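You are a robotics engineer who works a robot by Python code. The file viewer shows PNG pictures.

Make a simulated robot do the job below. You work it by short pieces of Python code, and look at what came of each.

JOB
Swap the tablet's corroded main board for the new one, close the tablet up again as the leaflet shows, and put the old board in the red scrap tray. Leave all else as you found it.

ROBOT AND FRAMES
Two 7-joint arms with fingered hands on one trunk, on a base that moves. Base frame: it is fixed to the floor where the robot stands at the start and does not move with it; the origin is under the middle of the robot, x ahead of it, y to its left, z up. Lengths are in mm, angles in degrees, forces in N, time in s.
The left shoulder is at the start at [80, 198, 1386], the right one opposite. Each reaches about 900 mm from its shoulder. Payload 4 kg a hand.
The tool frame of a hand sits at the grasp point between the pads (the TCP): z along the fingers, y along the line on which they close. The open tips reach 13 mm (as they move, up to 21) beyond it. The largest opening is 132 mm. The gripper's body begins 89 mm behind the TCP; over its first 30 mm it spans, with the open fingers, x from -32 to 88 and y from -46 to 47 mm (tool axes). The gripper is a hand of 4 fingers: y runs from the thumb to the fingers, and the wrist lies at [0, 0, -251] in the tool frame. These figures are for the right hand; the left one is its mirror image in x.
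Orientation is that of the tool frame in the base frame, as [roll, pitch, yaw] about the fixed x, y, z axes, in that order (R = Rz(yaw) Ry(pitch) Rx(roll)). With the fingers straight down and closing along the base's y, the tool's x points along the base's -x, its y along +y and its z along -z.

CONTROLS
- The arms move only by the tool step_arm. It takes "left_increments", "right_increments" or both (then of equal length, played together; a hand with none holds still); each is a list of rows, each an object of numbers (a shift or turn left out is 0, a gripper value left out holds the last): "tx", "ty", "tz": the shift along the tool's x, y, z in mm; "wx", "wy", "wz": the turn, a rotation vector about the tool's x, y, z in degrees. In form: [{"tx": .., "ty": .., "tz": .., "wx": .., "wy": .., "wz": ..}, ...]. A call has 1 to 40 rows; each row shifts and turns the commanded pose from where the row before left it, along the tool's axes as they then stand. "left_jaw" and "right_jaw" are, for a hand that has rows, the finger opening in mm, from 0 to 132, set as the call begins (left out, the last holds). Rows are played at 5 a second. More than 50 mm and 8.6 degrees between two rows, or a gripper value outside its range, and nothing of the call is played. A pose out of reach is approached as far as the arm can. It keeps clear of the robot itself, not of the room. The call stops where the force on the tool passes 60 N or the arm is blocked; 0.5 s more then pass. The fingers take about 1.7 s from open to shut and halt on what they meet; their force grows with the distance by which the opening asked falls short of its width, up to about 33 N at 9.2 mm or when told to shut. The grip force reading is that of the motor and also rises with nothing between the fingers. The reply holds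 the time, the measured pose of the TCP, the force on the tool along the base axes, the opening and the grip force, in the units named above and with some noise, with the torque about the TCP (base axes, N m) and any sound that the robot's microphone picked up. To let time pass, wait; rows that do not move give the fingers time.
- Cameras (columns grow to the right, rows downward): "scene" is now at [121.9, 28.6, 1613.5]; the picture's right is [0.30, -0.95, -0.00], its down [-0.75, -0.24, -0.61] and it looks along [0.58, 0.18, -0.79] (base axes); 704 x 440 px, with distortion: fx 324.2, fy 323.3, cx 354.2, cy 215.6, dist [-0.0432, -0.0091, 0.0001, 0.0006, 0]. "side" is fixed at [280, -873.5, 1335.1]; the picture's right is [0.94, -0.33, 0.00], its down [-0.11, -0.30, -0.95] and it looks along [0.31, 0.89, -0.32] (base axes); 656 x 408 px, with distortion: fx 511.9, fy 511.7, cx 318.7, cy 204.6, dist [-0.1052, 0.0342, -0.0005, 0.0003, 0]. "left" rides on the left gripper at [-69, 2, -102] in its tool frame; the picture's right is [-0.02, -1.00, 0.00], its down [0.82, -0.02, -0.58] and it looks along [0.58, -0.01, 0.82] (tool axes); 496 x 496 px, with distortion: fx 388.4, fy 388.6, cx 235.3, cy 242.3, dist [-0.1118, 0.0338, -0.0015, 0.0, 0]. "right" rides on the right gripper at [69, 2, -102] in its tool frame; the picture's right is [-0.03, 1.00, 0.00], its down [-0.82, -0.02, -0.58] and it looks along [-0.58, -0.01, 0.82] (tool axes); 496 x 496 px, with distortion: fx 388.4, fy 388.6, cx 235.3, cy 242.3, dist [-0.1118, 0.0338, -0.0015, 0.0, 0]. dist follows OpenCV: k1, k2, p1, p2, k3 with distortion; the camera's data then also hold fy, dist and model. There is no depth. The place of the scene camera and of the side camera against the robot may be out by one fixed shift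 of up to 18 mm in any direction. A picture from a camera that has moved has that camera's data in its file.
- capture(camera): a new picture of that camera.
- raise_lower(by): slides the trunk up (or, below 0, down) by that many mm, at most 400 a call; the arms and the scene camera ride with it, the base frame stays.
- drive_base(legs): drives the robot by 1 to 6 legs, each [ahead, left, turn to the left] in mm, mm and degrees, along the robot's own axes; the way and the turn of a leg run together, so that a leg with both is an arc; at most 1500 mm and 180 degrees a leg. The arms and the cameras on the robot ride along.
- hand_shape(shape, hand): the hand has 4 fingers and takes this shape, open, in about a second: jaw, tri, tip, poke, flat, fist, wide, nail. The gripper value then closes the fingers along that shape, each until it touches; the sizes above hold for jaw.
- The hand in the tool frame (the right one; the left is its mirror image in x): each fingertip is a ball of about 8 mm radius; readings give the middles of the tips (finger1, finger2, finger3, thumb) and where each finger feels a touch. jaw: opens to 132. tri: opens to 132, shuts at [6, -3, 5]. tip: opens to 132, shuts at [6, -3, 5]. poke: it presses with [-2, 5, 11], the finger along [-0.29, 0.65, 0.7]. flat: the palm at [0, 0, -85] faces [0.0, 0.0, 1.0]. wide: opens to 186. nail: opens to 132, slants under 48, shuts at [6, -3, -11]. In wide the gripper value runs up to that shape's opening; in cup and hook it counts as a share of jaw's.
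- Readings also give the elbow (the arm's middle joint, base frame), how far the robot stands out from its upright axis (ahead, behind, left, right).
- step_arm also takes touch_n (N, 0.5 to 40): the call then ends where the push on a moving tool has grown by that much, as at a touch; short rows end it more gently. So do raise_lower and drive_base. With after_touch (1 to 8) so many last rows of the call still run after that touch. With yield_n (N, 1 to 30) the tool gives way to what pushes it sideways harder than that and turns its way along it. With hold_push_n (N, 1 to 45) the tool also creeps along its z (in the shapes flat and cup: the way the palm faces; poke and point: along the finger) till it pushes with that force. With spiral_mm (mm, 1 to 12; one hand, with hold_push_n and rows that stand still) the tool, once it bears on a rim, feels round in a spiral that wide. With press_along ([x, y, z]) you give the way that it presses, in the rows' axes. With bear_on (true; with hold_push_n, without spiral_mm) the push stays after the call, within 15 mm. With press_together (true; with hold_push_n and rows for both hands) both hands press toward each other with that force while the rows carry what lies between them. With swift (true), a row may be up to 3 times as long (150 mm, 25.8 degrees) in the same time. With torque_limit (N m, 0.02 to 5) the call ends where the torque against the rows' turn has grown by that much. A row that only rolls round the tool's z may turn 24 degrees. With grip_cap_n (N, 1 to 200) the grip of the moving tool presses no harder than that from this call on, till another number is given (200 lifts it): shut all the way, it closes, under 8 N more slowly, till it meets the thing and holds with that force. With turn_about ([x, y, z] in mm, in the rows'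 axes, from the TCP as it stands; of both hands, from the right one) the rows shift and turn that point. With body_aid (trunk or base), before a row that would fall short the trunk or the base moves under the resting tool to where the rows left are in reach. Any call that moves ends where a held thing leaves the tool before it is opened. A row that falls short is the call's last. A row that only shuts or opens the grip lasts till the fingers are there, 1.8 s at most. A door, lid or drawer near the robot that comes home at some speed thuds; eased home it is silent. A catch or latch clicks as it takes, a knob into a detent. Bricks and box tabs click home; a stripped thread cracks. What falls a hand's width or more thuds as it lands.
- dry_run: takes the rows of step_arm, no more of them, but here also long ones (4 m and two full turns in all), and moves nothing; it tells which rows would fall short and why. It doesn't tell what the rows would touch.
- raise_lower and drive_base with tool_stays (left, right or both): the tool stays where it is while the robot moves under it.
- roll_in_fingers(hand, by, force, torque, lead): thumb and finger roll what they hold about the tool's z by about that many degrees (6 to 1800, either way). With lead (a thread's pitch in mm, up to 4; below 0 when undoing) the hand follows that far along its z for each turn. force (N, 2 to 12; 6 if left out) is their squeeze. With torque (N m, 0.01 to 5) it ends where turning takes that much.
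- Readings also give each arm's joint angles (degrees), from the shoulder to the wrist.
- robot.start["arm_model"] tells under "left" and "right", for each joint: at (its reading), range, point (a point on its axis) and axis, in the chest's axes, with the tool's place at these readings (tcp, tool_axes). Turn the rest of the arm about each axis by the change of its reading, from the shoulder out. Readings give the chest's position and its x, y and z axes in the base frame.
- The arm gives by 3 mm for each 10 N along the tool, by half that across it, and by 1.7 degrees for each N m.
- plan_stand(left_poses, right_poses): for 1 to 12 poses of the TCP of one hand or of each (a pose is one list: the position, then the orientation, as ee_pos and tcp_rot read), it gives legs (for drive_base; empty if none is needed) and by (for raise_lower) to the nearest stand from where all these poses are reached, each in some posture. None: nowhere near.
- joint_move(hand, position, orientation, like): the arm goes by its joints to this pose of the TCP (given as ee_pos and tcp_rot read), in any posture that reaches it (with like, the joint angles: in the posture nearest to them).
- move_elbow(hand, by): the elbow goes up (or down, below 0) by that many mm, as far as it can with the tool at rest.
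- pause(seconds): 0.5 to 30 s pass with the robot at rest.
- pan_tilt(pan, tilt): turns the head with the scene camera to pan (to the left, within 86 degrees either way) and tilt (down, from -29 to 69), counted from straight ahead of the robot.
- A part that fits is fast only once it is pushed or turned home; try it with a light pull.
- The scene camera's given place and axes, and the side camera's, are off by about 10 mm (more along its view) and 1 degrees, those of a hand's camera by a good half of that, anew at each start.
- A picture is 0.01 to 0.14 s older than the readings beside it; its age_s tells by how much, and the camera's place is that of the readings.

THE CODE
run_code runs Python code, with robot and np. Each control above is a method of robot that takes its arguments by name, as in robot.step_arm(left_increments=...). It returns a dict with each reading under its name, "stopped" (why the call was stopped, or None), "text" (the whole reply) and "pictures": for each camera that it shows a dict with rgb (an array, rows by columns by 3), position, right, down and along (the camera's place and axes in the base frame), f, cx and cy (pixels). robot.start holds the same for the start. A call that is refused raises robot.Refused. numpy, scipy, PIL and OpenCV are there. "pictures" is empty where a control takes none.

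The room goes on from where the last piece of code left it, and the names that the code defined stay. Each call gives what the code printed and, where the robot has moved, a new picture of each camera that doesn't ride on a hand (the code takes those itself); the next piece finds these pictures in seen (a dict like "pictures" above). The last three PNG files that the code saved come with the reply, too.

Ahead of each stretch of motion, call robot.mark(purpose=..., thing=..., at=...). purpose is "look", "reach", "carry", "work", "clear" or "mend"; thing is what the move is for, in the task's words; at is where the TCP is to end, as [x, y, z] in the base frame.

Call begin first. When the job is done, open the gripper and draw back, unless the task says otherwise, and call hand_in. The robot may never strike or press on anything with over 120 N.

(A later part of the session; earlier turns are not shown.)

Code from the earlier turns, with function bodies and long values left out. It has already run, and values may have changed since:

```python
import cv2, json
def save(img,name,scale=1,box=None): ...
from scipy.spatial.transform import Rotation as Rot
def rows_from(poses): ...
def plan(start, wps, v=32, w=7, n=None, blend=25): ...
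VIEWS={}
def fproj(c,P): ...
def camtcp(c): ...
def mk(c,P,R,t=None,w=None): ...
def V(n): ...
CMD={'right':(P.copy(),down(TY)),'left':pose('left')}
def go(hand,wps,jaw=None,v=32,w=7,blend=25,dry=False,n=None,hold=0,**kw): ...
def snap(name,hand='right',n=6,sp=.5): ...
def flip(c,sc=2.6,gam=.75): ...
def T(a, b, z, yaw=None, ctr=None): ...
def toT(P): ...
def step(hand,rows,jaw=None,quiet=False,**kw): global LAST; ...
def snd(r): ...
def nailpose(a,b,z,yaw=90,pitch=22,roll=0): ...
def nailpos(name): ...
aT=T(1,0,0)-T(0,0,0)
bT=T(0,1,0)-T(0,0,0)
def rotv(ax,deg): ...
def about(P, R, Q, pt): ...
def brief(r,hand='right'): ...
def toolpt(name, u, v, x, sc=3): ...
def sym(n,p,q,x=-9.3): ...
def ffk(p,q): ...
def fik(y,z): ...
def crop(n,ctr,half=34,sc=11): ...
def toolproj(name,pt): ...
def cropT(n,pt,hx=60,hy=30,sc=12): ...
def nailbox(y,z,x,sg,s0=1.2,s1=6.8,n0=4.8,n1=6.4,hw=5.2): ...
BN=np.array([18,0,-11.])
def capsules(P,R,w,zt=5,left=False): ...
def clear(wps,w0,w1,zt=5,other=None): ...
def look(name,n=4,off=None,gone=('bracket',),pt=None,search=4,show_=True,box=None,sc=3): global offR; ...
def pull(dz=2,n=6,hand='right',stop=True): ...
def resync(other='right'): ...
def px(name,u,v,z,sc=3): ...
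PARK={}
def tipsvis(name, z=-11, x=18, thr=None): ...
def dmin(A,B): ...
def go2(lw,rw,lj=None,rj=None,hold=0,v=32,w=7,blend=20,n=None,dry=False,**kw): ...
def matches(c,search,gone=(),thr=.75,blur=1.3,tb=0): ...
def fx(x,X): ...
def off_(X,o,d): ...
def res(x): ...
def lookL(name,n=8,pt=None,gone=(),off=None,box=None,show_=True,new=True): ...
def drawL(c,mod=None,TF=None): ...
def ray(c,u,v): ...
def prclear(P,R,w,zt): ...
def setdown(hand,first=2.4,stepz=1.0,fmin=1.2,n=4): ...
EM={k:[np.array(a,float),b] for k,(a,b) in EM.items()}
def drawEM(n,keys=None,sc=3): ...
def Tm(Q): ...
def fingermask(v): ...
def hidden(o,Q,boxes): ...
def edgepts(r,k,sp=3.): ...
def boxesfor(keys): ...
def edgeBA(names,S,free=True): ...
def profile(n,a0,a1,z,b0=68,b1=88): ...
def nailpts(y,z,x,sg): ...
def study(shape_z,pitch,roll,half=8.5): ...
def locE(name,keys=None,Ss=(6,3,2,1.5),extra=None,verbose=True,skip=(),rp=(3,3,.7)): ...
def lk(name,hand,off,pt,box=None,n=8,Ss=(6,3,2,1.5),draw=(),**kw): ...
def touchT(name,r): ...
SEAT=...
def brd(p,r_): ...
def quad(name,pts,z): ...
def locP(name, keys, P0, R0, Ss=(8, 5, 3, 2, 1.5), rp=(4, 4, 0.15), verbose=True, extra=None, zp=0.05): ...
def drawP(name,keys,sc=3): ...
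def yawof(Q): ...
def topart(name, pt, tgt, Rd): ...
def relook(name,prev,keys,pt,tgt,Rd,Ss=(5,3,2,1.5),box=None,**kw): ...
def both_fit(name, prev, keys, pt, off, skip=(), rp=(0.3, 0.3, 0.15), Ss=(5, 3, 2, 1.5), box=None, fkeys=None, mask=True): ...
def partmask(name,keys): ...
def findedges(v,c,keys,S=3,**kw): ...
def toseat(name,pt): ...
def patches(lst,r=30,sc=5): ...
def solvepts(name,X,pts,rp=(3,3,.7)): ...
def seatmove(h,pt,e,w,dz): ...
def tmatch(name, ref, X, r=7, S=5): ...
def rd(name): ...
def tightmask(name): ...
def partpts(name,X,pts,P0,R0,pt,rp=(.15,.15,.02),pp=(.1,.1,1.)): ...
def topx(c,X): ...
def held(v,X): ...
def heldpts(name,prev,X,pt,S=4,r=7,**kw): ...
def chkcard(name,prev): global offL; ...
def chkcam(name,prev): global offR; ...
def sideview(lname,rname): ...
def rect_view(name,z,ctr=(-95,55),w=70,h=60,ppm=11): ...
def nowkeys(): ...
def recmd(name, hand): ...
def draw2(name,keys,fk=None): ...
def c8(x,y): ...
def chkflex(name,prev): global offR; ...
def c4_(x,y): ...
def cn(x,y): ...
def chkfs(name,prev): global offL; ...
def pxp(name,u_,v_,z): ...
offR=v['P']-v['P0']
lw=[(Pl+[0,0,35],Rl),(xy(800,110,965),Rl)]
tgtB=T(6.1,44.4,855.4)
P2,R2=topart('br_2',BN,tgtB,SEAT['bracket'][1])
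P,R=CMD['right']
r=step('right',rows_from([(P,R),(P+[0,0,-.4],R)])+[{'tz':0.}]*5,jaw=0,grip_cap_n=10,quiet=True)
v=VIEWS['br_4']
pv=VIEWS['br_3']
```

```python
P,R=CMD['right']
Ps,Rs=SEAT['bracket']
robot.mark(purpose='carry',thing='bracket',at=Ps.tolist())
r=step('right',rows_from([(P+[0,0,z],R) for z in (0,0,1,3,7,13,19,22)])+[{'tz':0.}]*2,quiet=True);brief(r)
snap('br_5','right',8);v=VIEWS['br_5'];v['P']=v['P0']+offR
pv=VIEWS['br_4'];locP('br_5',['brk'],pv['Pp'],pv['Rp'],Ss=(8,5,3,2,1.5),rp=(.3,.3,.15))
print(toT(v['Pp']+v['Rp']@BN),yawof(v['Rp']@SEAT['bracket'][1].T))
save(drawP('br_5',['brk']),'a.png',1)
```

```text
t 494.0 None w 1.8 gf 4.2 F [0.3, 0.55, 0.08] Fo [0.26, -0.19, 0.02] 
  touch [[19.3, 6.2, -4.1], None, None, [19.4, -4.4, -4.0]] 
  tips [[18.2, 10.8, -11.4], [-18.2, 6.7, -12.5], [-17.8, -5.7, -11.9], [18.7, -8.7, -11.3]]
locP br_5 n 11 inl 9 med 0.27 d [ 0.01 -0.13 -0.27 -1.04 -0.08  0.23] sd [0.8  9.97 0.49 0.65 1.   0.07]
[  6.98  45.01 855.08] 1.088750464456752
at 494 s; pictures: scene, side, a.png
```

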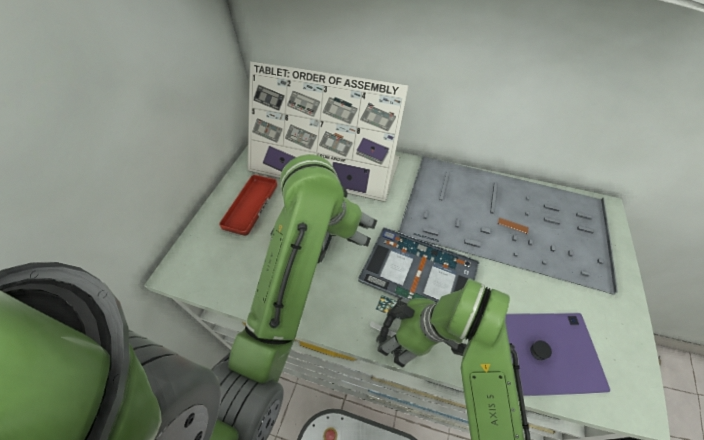

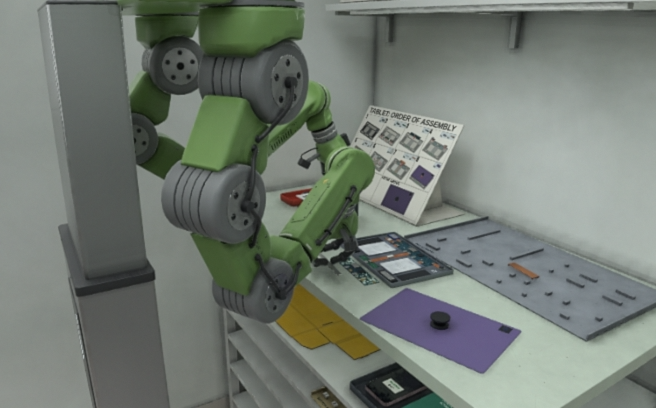

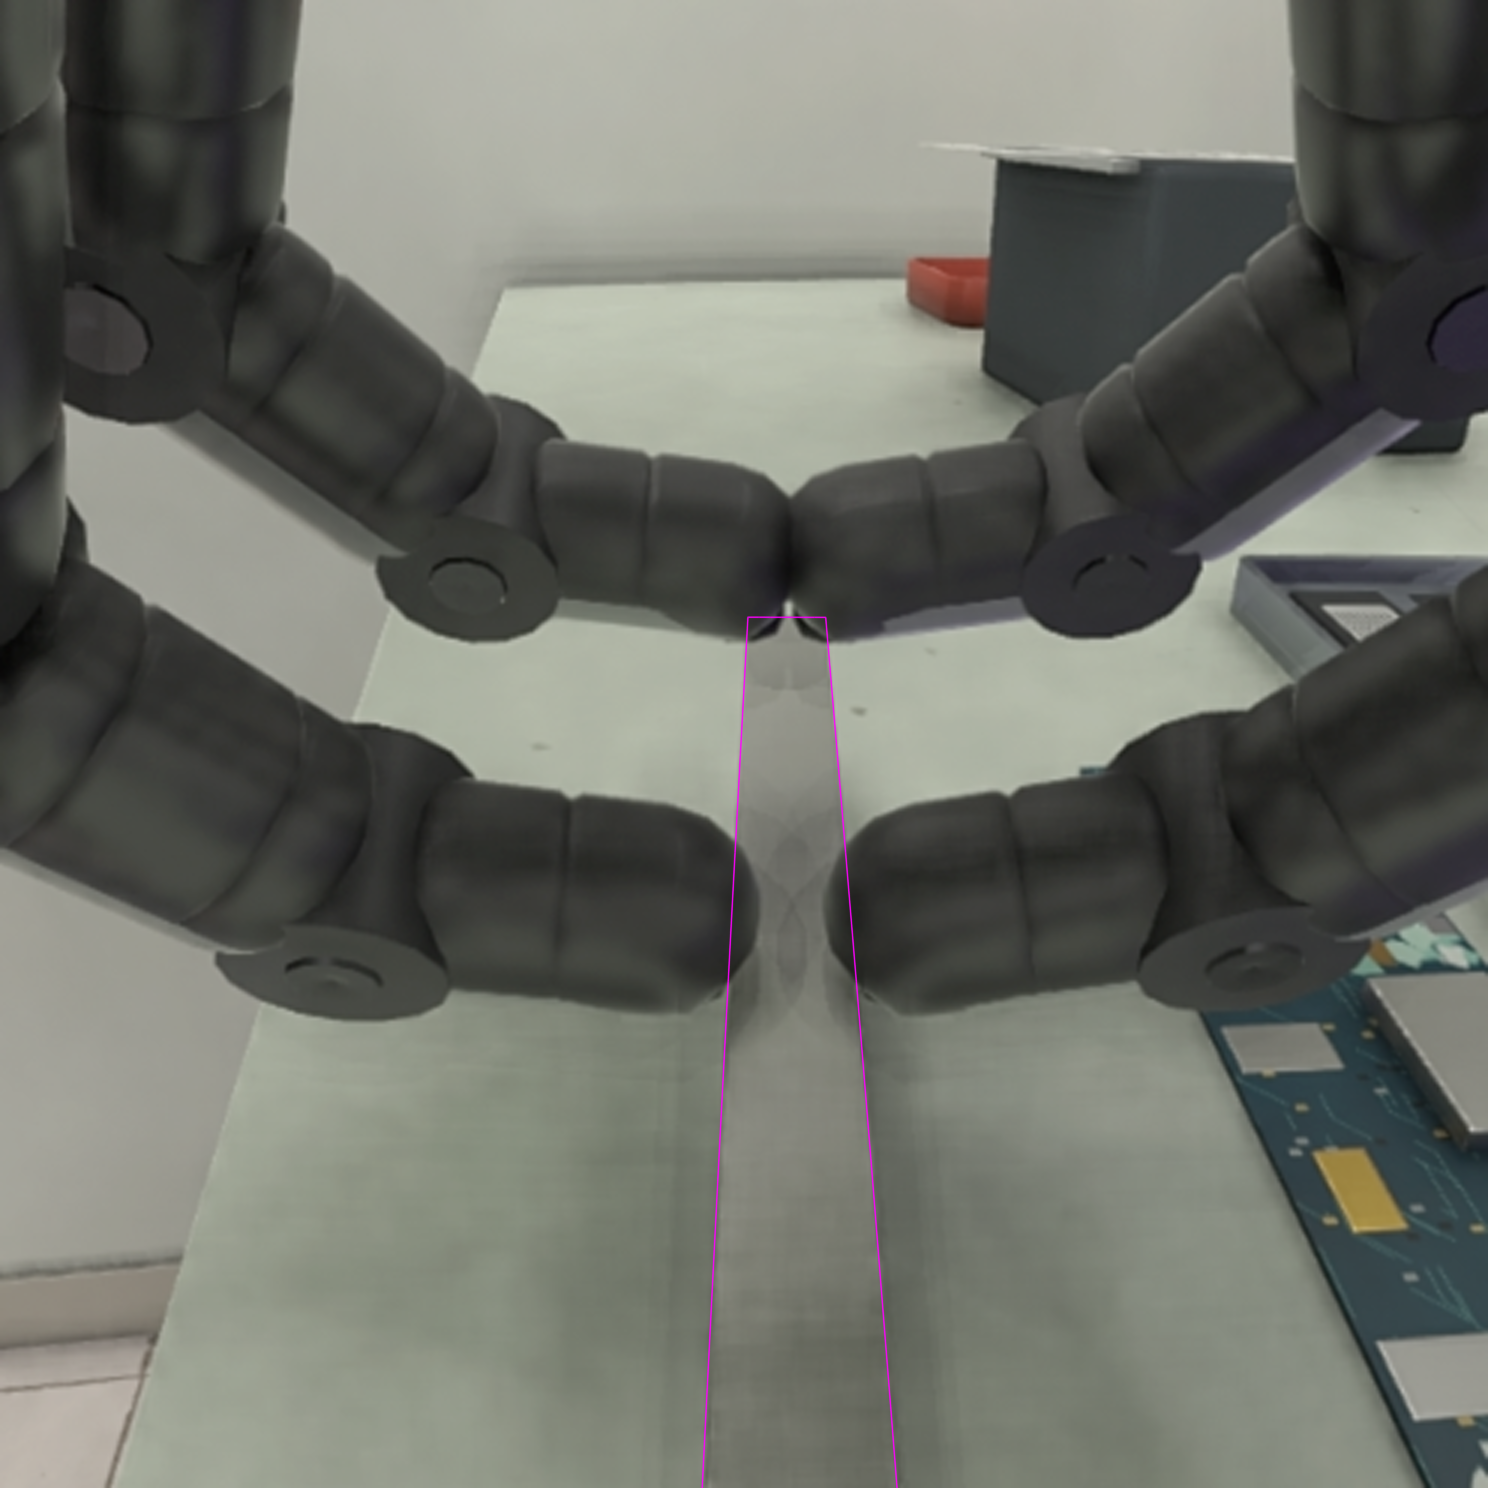

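```python
P,R=CMD['right'];v=VIEWS['br_5']
dy=yawof(v['Rp']@camtcp(v)[1].T);R2=rotv([0,0,1],dy)@R
P2=T(6.9,45.0,855.1+8)-offR-R2@BN
wps=[(P+(P2-P)*[.1,.1,0]+[0,0,6],R),(P2+[0,0,14],R2),(P2,R2)]
print(dy,P2,offR,go('right',wps,v=22,dry=True))
A=capsules(*CMD['left'],21,-10,True);print([round(dmin(A,capsules(p,r_,2,-11))) for p,r_ in plan(CMD['right'],wps,v=22)])
r=go('right',wps,v=22,hold=2,quiet=True);brief(r)
offR,eR,wR=both_fit('br_6','br_5',['brk'],BN,offR,rp=(1,1,.15))
```

```text
13 rows: every row is in reach
1.5691603116989392 [855.83 117.47 860.72] [-1.6   0.04  0.02] True
[124, 121, 116, 107, 100, 96, 95, 97, 100, 103, 109, 118, 122, 124]
t 497.1 None w 1.8 gf 4.2 F [0.13, -0.34, -0.01] Fo [0.35, 0.11, -0.08] 
  touch [[18.9, 5.7, -4.2], None, None, [18.3, -4.2, -3.4]] 
  tips [[18.2, 10.8, -11.4], [-18.5, 6.6, -12.4], [-17.8, -5.7, -11.9], [18.7, -8.7, -11.3]]
locP br_6 n 13 inl 12 med 0.32 d [-0.07 -0.48  0.08 -0.21 -0.02 -0.2 ] sd [0.8  9.97 0.41 0.28 0.3  0.07]
locE br_6 n 21 inl 17 med 0.17 vis-cmd [-1.88 -1.57  0.63] rot [0.01 0.04 0.58] sd [0.1  0.34 0.41 0.05]
  to seat: a -1.06 b 0.04 z -8.35 about a 0.13 b -1.70 yaw -0.76
at 497 s; pictures: scene, side, a.png
```

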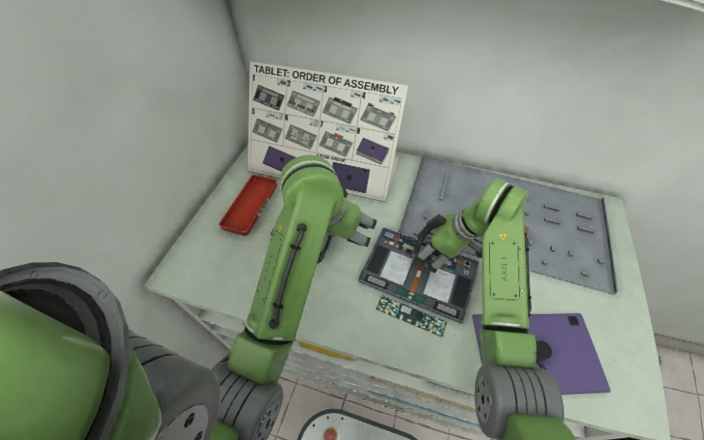

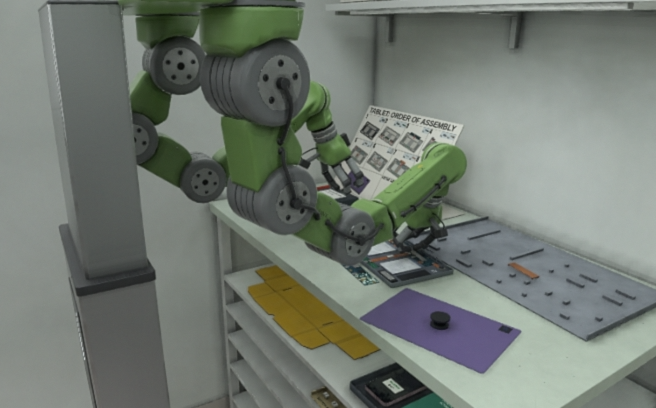

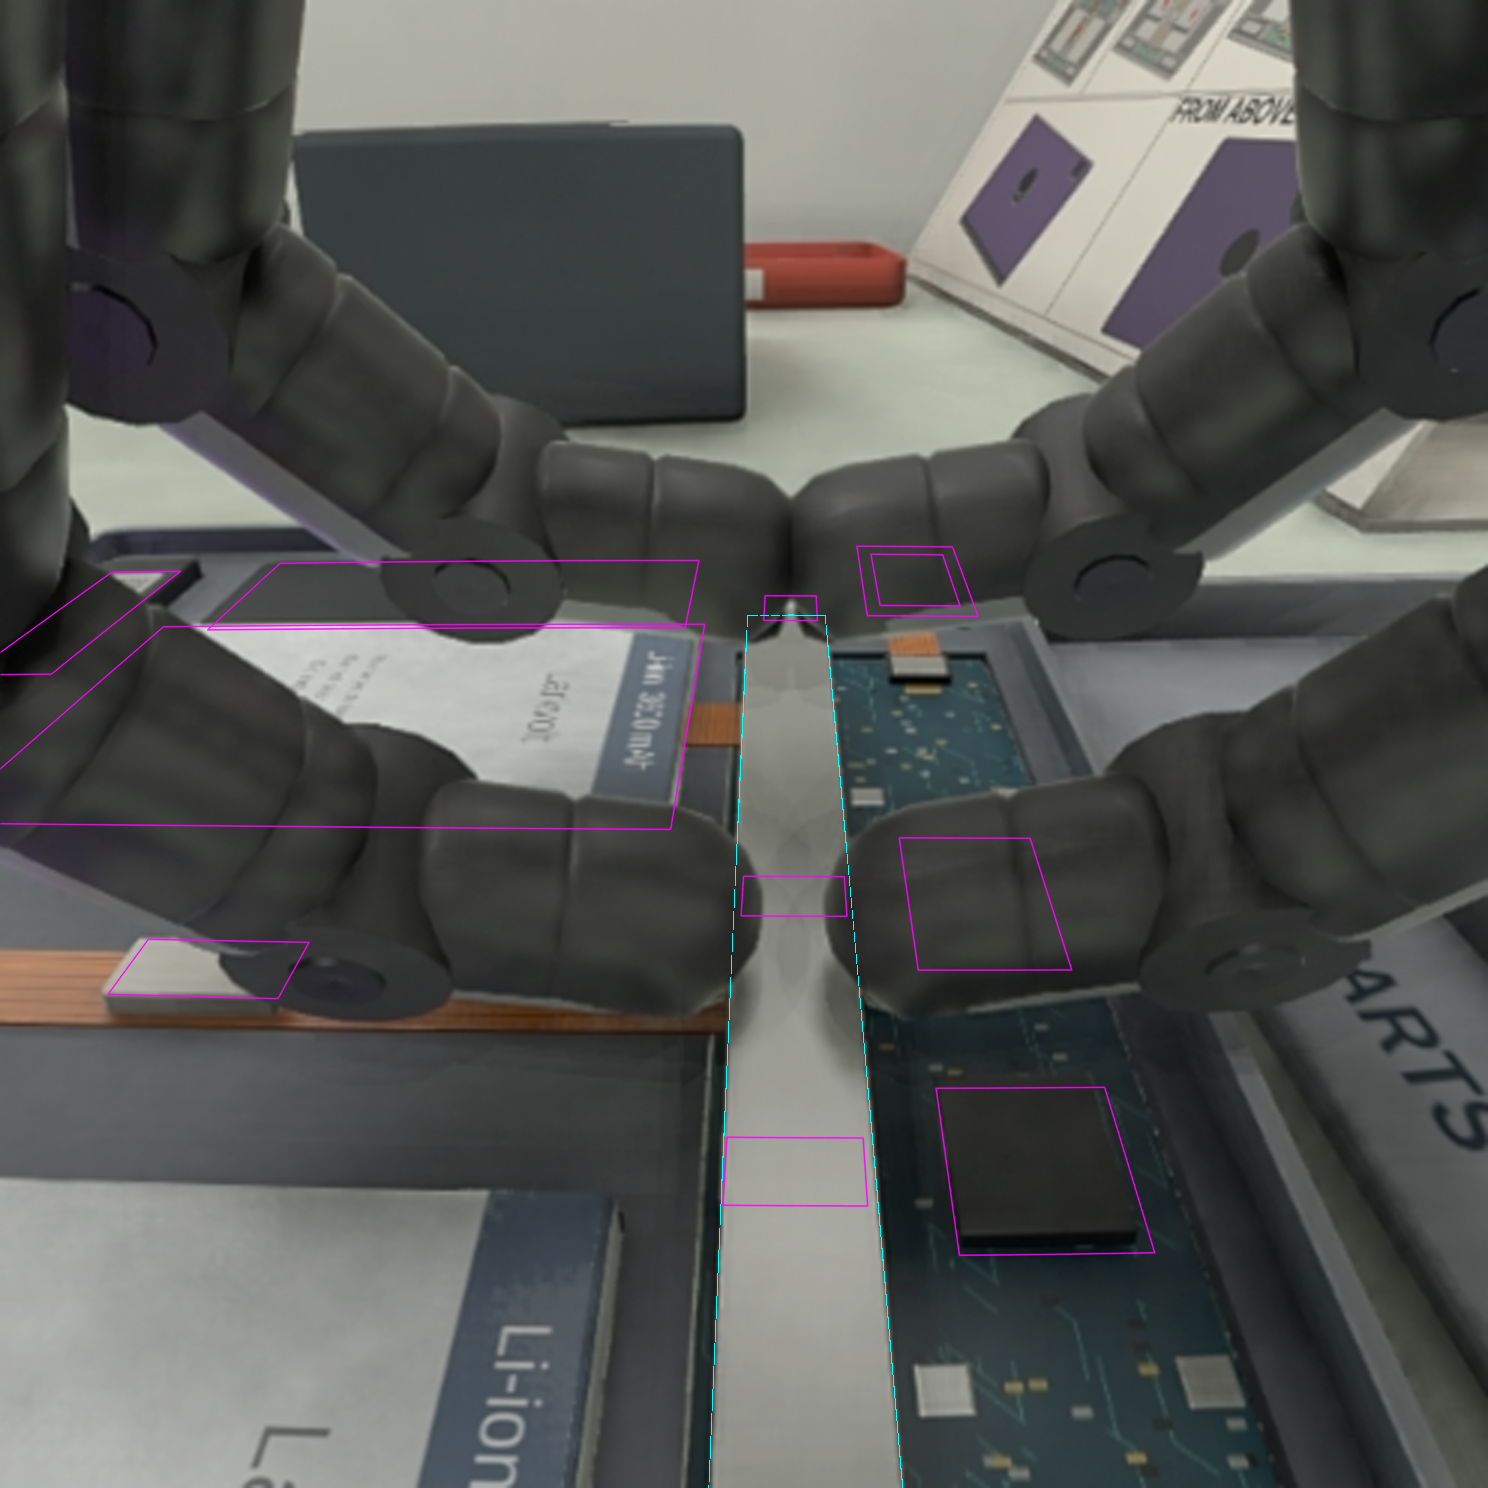

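```python
print(nowkeys());print({k:EM[k][0] for k in ['batR','chip','brk','batL']})
```

```text
['foamL', 'foamR', 'qr', 'grR', 'grL', 'batR', 'batL', 'tabL', 'tabS', 'card', 'cam', 'can', 'chip', 'cardlab', 'padL', 'padR']
{'batR': array([ 24.21,  79.94, -52.97,  30.53, 849.6 ]), 'chip': array([  9.3 ,  25.94,  55.93,  70.26, 845.41]), 'brk': array([-60.21,  60.32,  38.99,  48.98, 849.16]), 'batL': array([-80.39, -24.47, -52.99,  30.81, 849.26])}
at 497 s; pictures: none, as the robot has not moved
```

```python
X=np.array([px('m5',600,1160,849.6),px('m5',466,1160,849.6),px('m5',500,1320,849.6),px('m5',260,1425,849.6),px('m5',625,680,849.3),px('m5',515,675,849.3),px('m5',690,680,846.5),px('m5',60,962,849.)])
print(np.round([toT(x) for x in X],1))
pts=tmatch('br_6','m5',X)
solvepts('br_6',X,pts)
v=VIEWS['br_6']
print('hand BN',toT(v['P']+v['R']@BN),'yaw',yawof(v['R']@VIEWS['m5']['R'].T))
print('part rel',toT(v['Pp']+v['Rp']@BN),yawof(v['Rp']@VIEWS['m5']['R'].T))
# compare the bracket in both pictures
def edges_at(n,rows):
    g=cv2.cvtColor(flip(VIEWS[n]['rgb']) if False else VIEWS[n]['rgb'][::-1,::-1].copy(),cv2.COLOR_RGB2GRAY).astype(float);o=[]
    for y in rows:
        l=g[y-1:y+2].mean(0);d=np.gradient(l)
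        i=230+np.argmax(d[230:256]);j=268+np.argmin(d[268:310])
        sub=lambda k:k+.5*(d[k-1]-d[k+1])/(d[k-1]-2*d[k]+d[k+1])
        o.append((round(sub(i),2),round(sub(j),2)))
    return o
print(edges_at('m5',[245,260,380,420,460,490]));print(edges_at('br_6',[245,260,380,420,460,490]))
a=VIEWS['m5']['rgb'][::-1,::-1];b=VIEWS['br_6']['rgb'][::-1,::-1];c=VIEWS['br_5']['rgb'][::-1,::-1];d=VIEWS['br_4']['rgb'][::-1,::-1]
save(np.hstack([x[190:240,235:290] for x in(a,d,c,b)]),'b.png',7)
```

```text
[[ 25.1  31.2 849.6]
 [ 25.1  22.3 849.6]
 [ 36.9  26.6 849.6]
 [ 43.3  14.7 849.6]
 [-46.7  26.1 849.3]
 [-48.6  12.7 849.3]
 [-52.1  33.4 846.5]
 [  3.9 -16.8 849. ]]
   match 0.51 [-5. -5.]   match 0.98 [1. 3.]   match 0.98 [0.5  2.75]   match 0.99 [2.25 2.  ]   match 0.67 [2.25 1.25]   match 0.88 [2.25 1.5 ]   match 0.94 [2.  1.5]   match 0.97 [2.5  1.25]
res [ 4.73  6.26 -0.73 -1.81 -0.85 -1.91 -1.62 -1.75 -0.91 -0.03 -0.64 -0.21
 -0.66 -0.42  0.23  0.17] vis-cmd [-1.85 -1.29 -0.09] [ 0.2  -0.35  0.11]
hand BN [  8.22  44.66 862.82] yaw 1.1754694933265561
part rel [  7.43  44.83 855.24] 0.8911138941091403
[(np.float64(243.86), np.float64(289.04)), (np.float64(243.21), np.float64(276.39)), (np.float64(239.71), np.float64(289.13)), (np.float64(238.39), np.float64(292.88)), (np.float64(237.12), np.float64(296.78)), (np.float64(236.41), np.float64(299.53))]
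[(np.float64(246.32), np.float64(278.68)), (np.float64(245.37), np.float64(280.09)), (np.float64(240.6), np.float64(290.53)), (np.float64(239.2), np.float64(293.94)), (np.float64(237.76), np.float64(296.91)), (np.float64(236.73), np.float64(300.03))]
at 497 s; pictures: b.png
```

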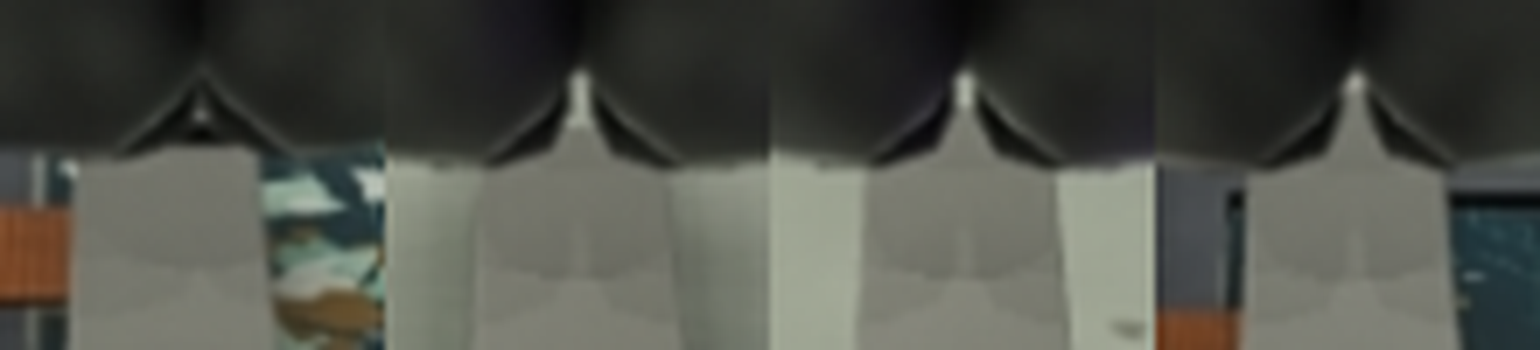

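```python
X2=X[1:];solvepts('br_6',X2,pts[1:]);pts2=tmatch('br_6','m5',X2,S=3);solvepts('br_6',X2,pts2)
v=VIEWS['br_6']
print('hand BN',toT(v['P']+v['R']@BN),'yaw',yawof(v['R']@VIEWS['m5']['R'].T))
e=(v['Pp']+v['Rp']@BN)-(v['P']+v['R']@BN);w=np.degrees(Rot.from_matrix(v['Rp']@v['R'].T).as_rotvec())
print('  to seat: a %.2f b %.2f z %.2f'%(e@aT,e@bT,e[2]),'about a %.2f b %.2f yaw %.2f'%(w@aT,w@bT,w[2]))
# where the model puts the far end, in crop rows
for n in ['br_4','br_5','br_6']:
    vv=VIEWS[n];p=fproj(mk(vv,vv['Pp'],vv['Rp']),np.array([T(-60.21,44,849.16)]))[0];print(n,495-p[1]-190+.5)
vv=VIEWS['m5'];p=fproj(V('m5'),np.array([T(-60.21,44,849.16)]))[0];print('m5',495-p[1]-190+.5)
save(drawEM('br_6',nowkeys()),'a.png',1)
```

```text
res [ 0.33 -0.48  0.44 -0.06 -0.75  0.15 -0.19  0.36 -0.05 -0.05  0.04  0.08
  0.23  0.2 ] vis-cmd [-1.42 -1.66 -0.17] [0.17 0.06 0.12]
   match 0.98 [-0.5  0.5]   match 0.99 [-0.5  0. ]   match 1.00 [-1.75 -0.25]   match 0.68 [ 0.25 -0.5 ]   match 0.88 [ 0.25 -0.  ]   match 0.94 [ 0. -0.]   match 0.97 [-0.25  0.  ]
res [-0.13 -0.58 -0.34  0.08  0.46  0.34 -0.03  0.46 -0.06 -0.02  0.29 -0.01
 -0.19 -0.2 ] vis-cmd [-1.39 -1.9   0.07] [ 0.05 -0.04 -0.02]
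hand BN [  8.87  45.04 863.02] yaw 1.0480562355065932
  to seat: a -1.43 b -0.21 z -7.78 about a 0.04 b -1.74 yaw -0.16
br_4 18.6042634222772
br_5 15.756233384174436
br_6 15.030392124356297
m5 20.902707350216417
at 497 s; pictures: a.png
```

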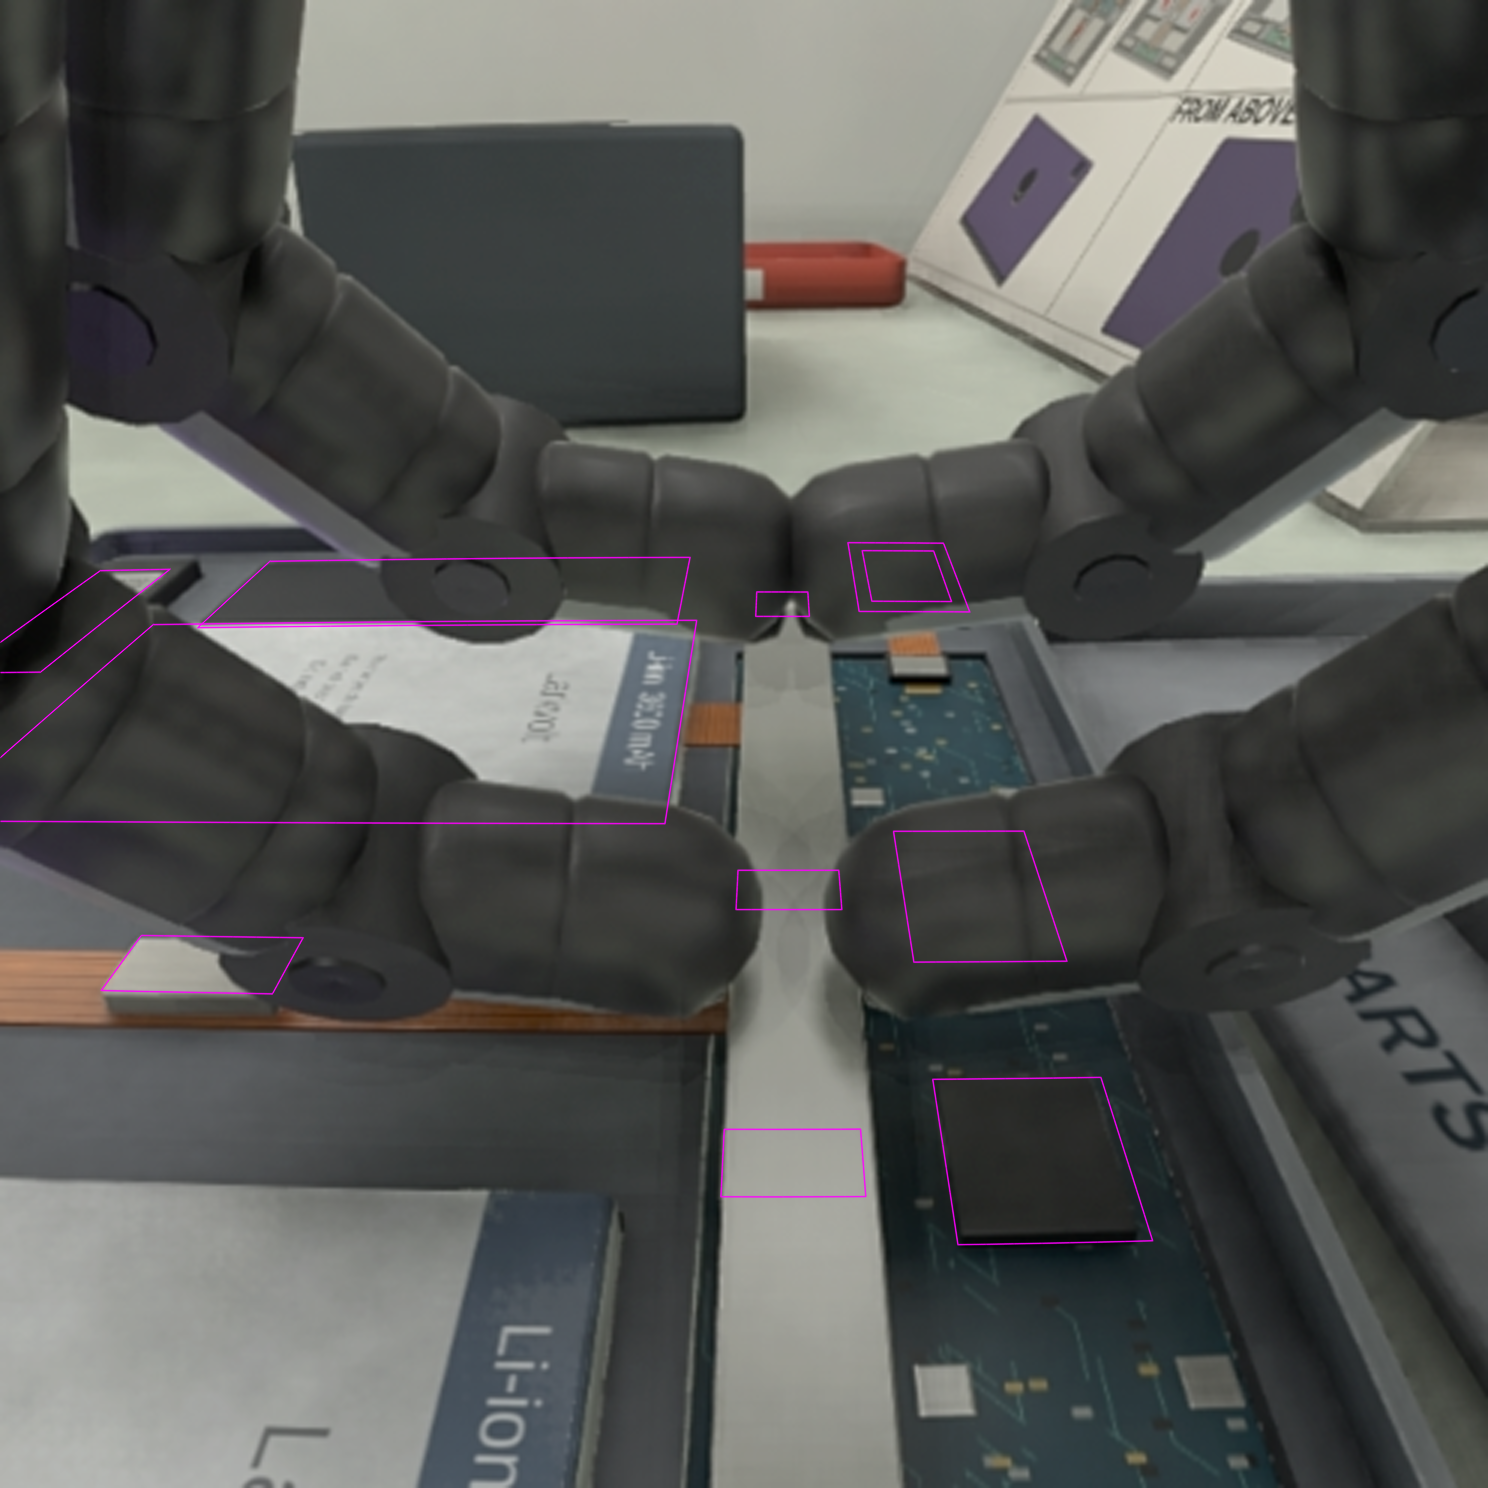

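```python
e2=-1.6*aT-.2*bT+np.array([0,0,-7.8]);w2=-1.9*bT+np.array([0,0,-.25])
P1,R1=seatmove('right',BN,e2,w2,0)
robot.mark(purpose='work',thing='bracket',at=P1.tolist())
poses=[CMD['right'],(P1+[0,0,4.5],R1),(P1+[0,0,3],R1),(P1+[0,0,1.8],R1),(P1+[0,0,.6],R1),(P1+[0,0,-.6],R1)]
r=step('right',rows_from(poses)+[{'tz':0.}]*3,quiet=True);brief(r)
snap('br_7','right',8);v=VIEWS['br_7'];v['P']=v['P0']+[-1.4,-1.9,0]
pts2=tmatch('br_7','m5',X2,S=5);solvepts('br_7',X2,pts2)
print('hand BN',toT(v['P']+v['R']@BN),'yaw',yawof(v['R']@VIEWS['m5']['R'].T))
save(drawEM('br_7',['brk']),'a.png',1)
```

```text
t 498.8 None w 1.8 gf 4.4 F [-0.31, 0.34, -0.31] Fo [0.11, 0.13, 0.05] 
  touch [[20.0, 5.9, -2.8], None, None, [19.8, -4.4, -4.3]] 
  tips [[18.2, 10.8, -11.4], [-18.5, 6.6, -12.4], [-17.8, -5.7, -11.9], [18.7, -8.7, -11.3]]
   match 0.99 [ 3.5  -2.25]   match 0.99 [ 3.75 -2.5 ]   match 1.00 [ 1.5  -2.75]   match 0.92 [ 2.25 -1.5 ]   match 0.31 [ 4.25 -5.  ]   match 0.88 [ 2.5  -1.75]   match 0.94 [ 2.5  -1.75]
res [-0.45 -0.37 -0.55  0.2   0.97  0.43  0.82 -0.94 -1.35  2.54  0.63 -0.58
 -0.18 -1.2 ] vis-cmd [-0.39 -2.08  1.04] [ 0.06 -0.08 -0.3 ]
hand BN [  7.51  45.72 855.69] yaw 0.521561727693814
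at 499 s; pictures: scene, side, a.png
```

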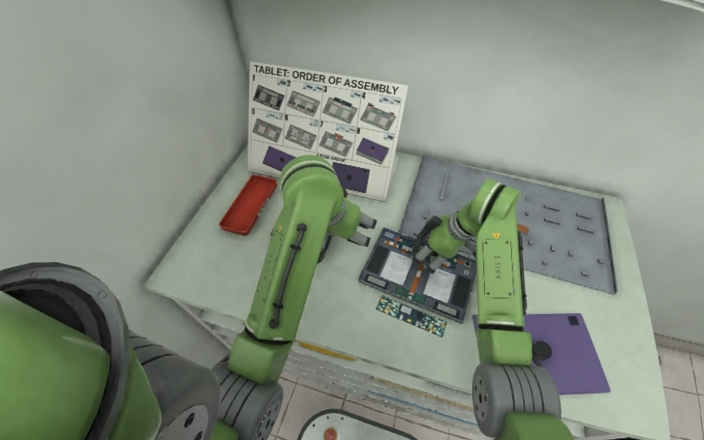

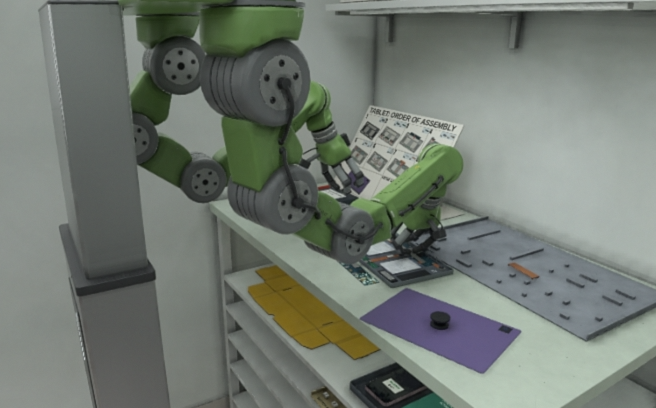

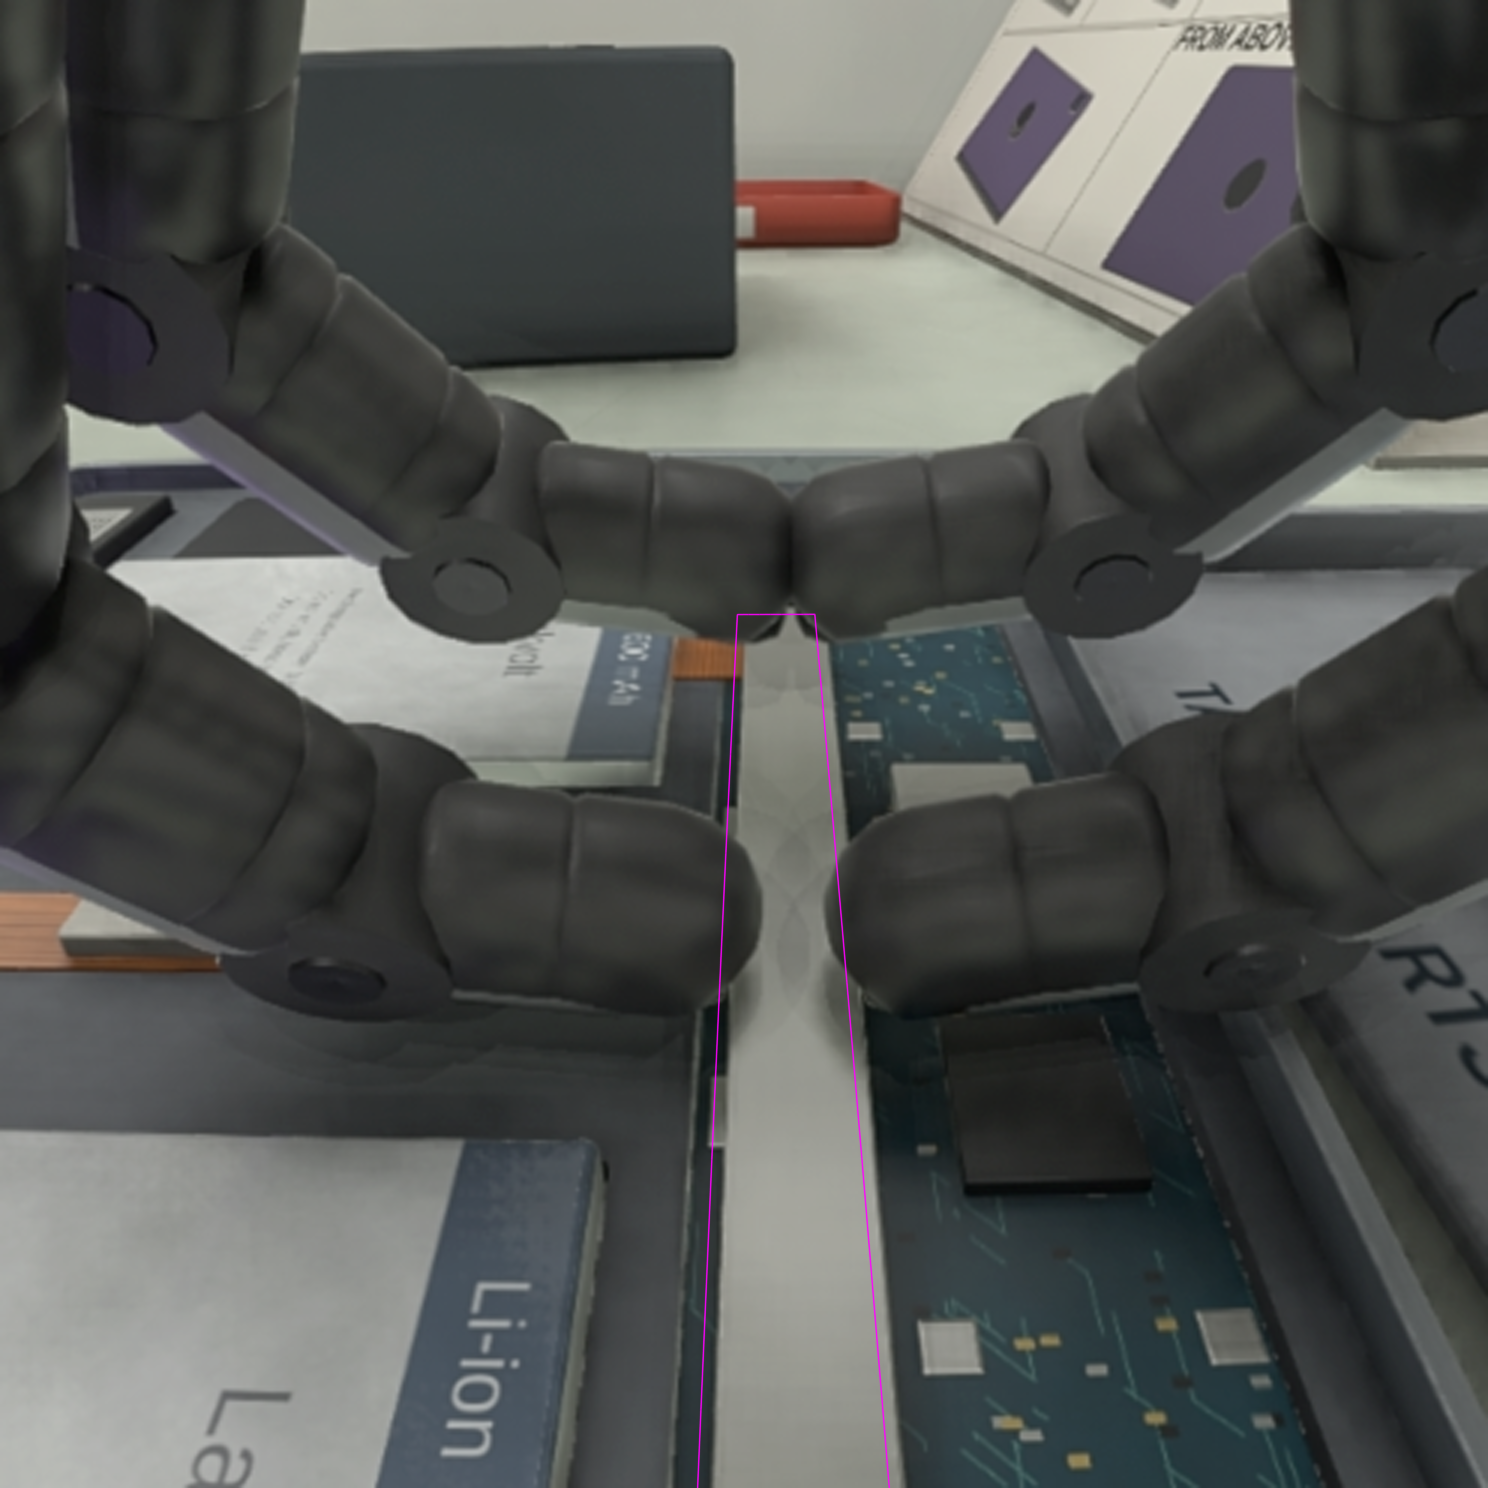

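```python
k=[0,1,2,3,5,6];solvepts('br_7',X2[k],[pts2[i] for i in k])
v=VIEWS['br_7'];pv=VIEWS['br_6']
locP('br_7',['brk'],pv['Pp'],pv['Rp'],Ss=(3,2,1.5),rp=(2,2,.15))
print('hand BN',toT(v['P']+v['R']@BN),'part',toT(v['Pp']+v['Rp']@BN))
e=(v['Pp']+v['Rp']@BN)-(v['P']+v['R']@BN);w=np.degrees(Rot.from_matrix(v['Rp']@v['R'].T).as_rotvec())
print('  to seat: a %.2f b %.2f z %.2f'%(e@aT,e@bT,e[2]),'about a %.2f b %.2f yaw %.2f'%(w@aT,w@bT,w[2]))
a=VIEWS['m5']['rgb'][::-1,::-1];b=VIEWS['br_6']['rgb'][::-1,::-1];c=VIEWS['br_7']['rgb'][::-1,::-1]
save(np.hstack([x[190:240,235:290] for x in(a,b,c)]),'b.png',7)
```

```text
res [-0.59 -0.2  -0.61  0.1   1.1   0.33  0.28 -0.11  0.04  0.24 -0.29 -0.49] vis-cmd [-0.56 -1.94  0.76] [-0.11 -0.12 -0.18]
locP br_7 n 12 inl 10 med 0.36 d [-0.04  0.01  0.6  -0.05 -0.   -0.07] sd [0.79 9.97 0.39 0.15 0.15 0.07]
hand BN [  7.35  45.6  855.47] part [  7.42  44.76 855.86]
  to seat: a 0.07 b -0.84 z 0.39 about a 0.03 b 0.53 yaw 0.18
at 499 s; pictures: b.png
```

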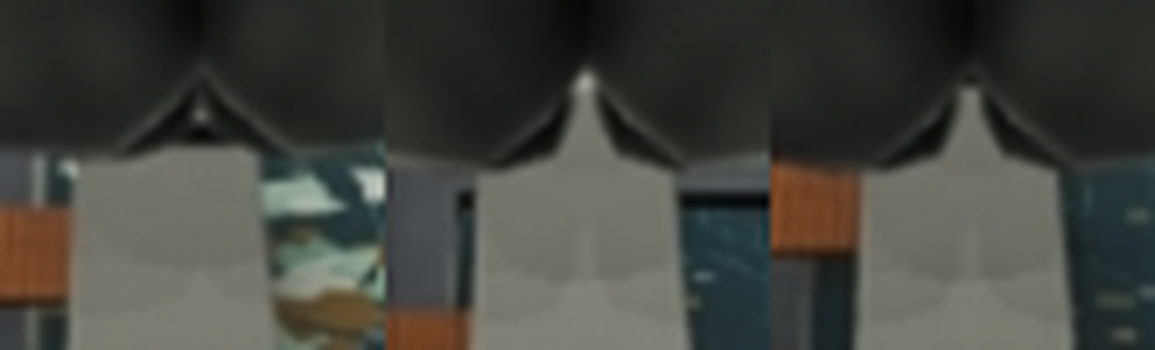

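```python
P,R=CMD['right'];P1,R1=seatmove('right',BN,-.8*bT,np.array([0,0,.15]),0)
poses=[CMD['right'],(P1+[0,0,-.2],R1),(P1+[0,0,-.8],R1),(P1+[0,0,-1.6],R1)]
r=step('right',rows_from(poses)+[{'tz':0.}]*3,quiet=True);brief(r)
snap('br_8','right',8);v=VIEWS['br_8'];v['P']=v['P0']+[-.6,-1.9,.8]
X3=X2[[0,1,2,3,5,6]]
pts2=tmatch('br_8','m5',X3,S=5);solvepts('br_8',X3,pts2)
print('hand BN',toT(v['P']+v['R']@BN),'yaw',yawof(v['R']@VIEWS['m5']['R'].T))
save(drawEM('br_8',['brk']),'a.png',1)
```

```text
t 500.3 None w 1.5 gf 9.5 F [0.84, 0.85, 2.94] Fo [0.16, -0.08, 0.04] 
  touch [[19.9, 5.9, -4.4], None, None, [19.0, -3.9, -4.2]] 
  tips [[18.2, 10.8, -11.4], [-18.5, 6.6, -12.4], [-17.5, -5.0, -11.8], [18.7, -8.7, -11.3]]
  >> heard: snap
   match 0.81 [-0.5 -5. ]   match 0.51 [-5.    3.75]   match 0.02 [-3.    4.75]   match 0.68 [ 0.25 -3.75]   match 0.92 [-0.25 -3.5 ]   match 0.92 [ 1. -5.]
res [-1.2   4.75  2.69 -2.31 -1.07 -3.07  1.13  0.02  1.97 -0.15 -2.97  1.97] vis-cmd [-0.13 -3.01  2.32] [ 0.65  0.13 -0.56]
hand BN [  8.49  44.96 855.16] yaw 0.29810734809781664
at 500 s; pictures: scene, side, a.png
```

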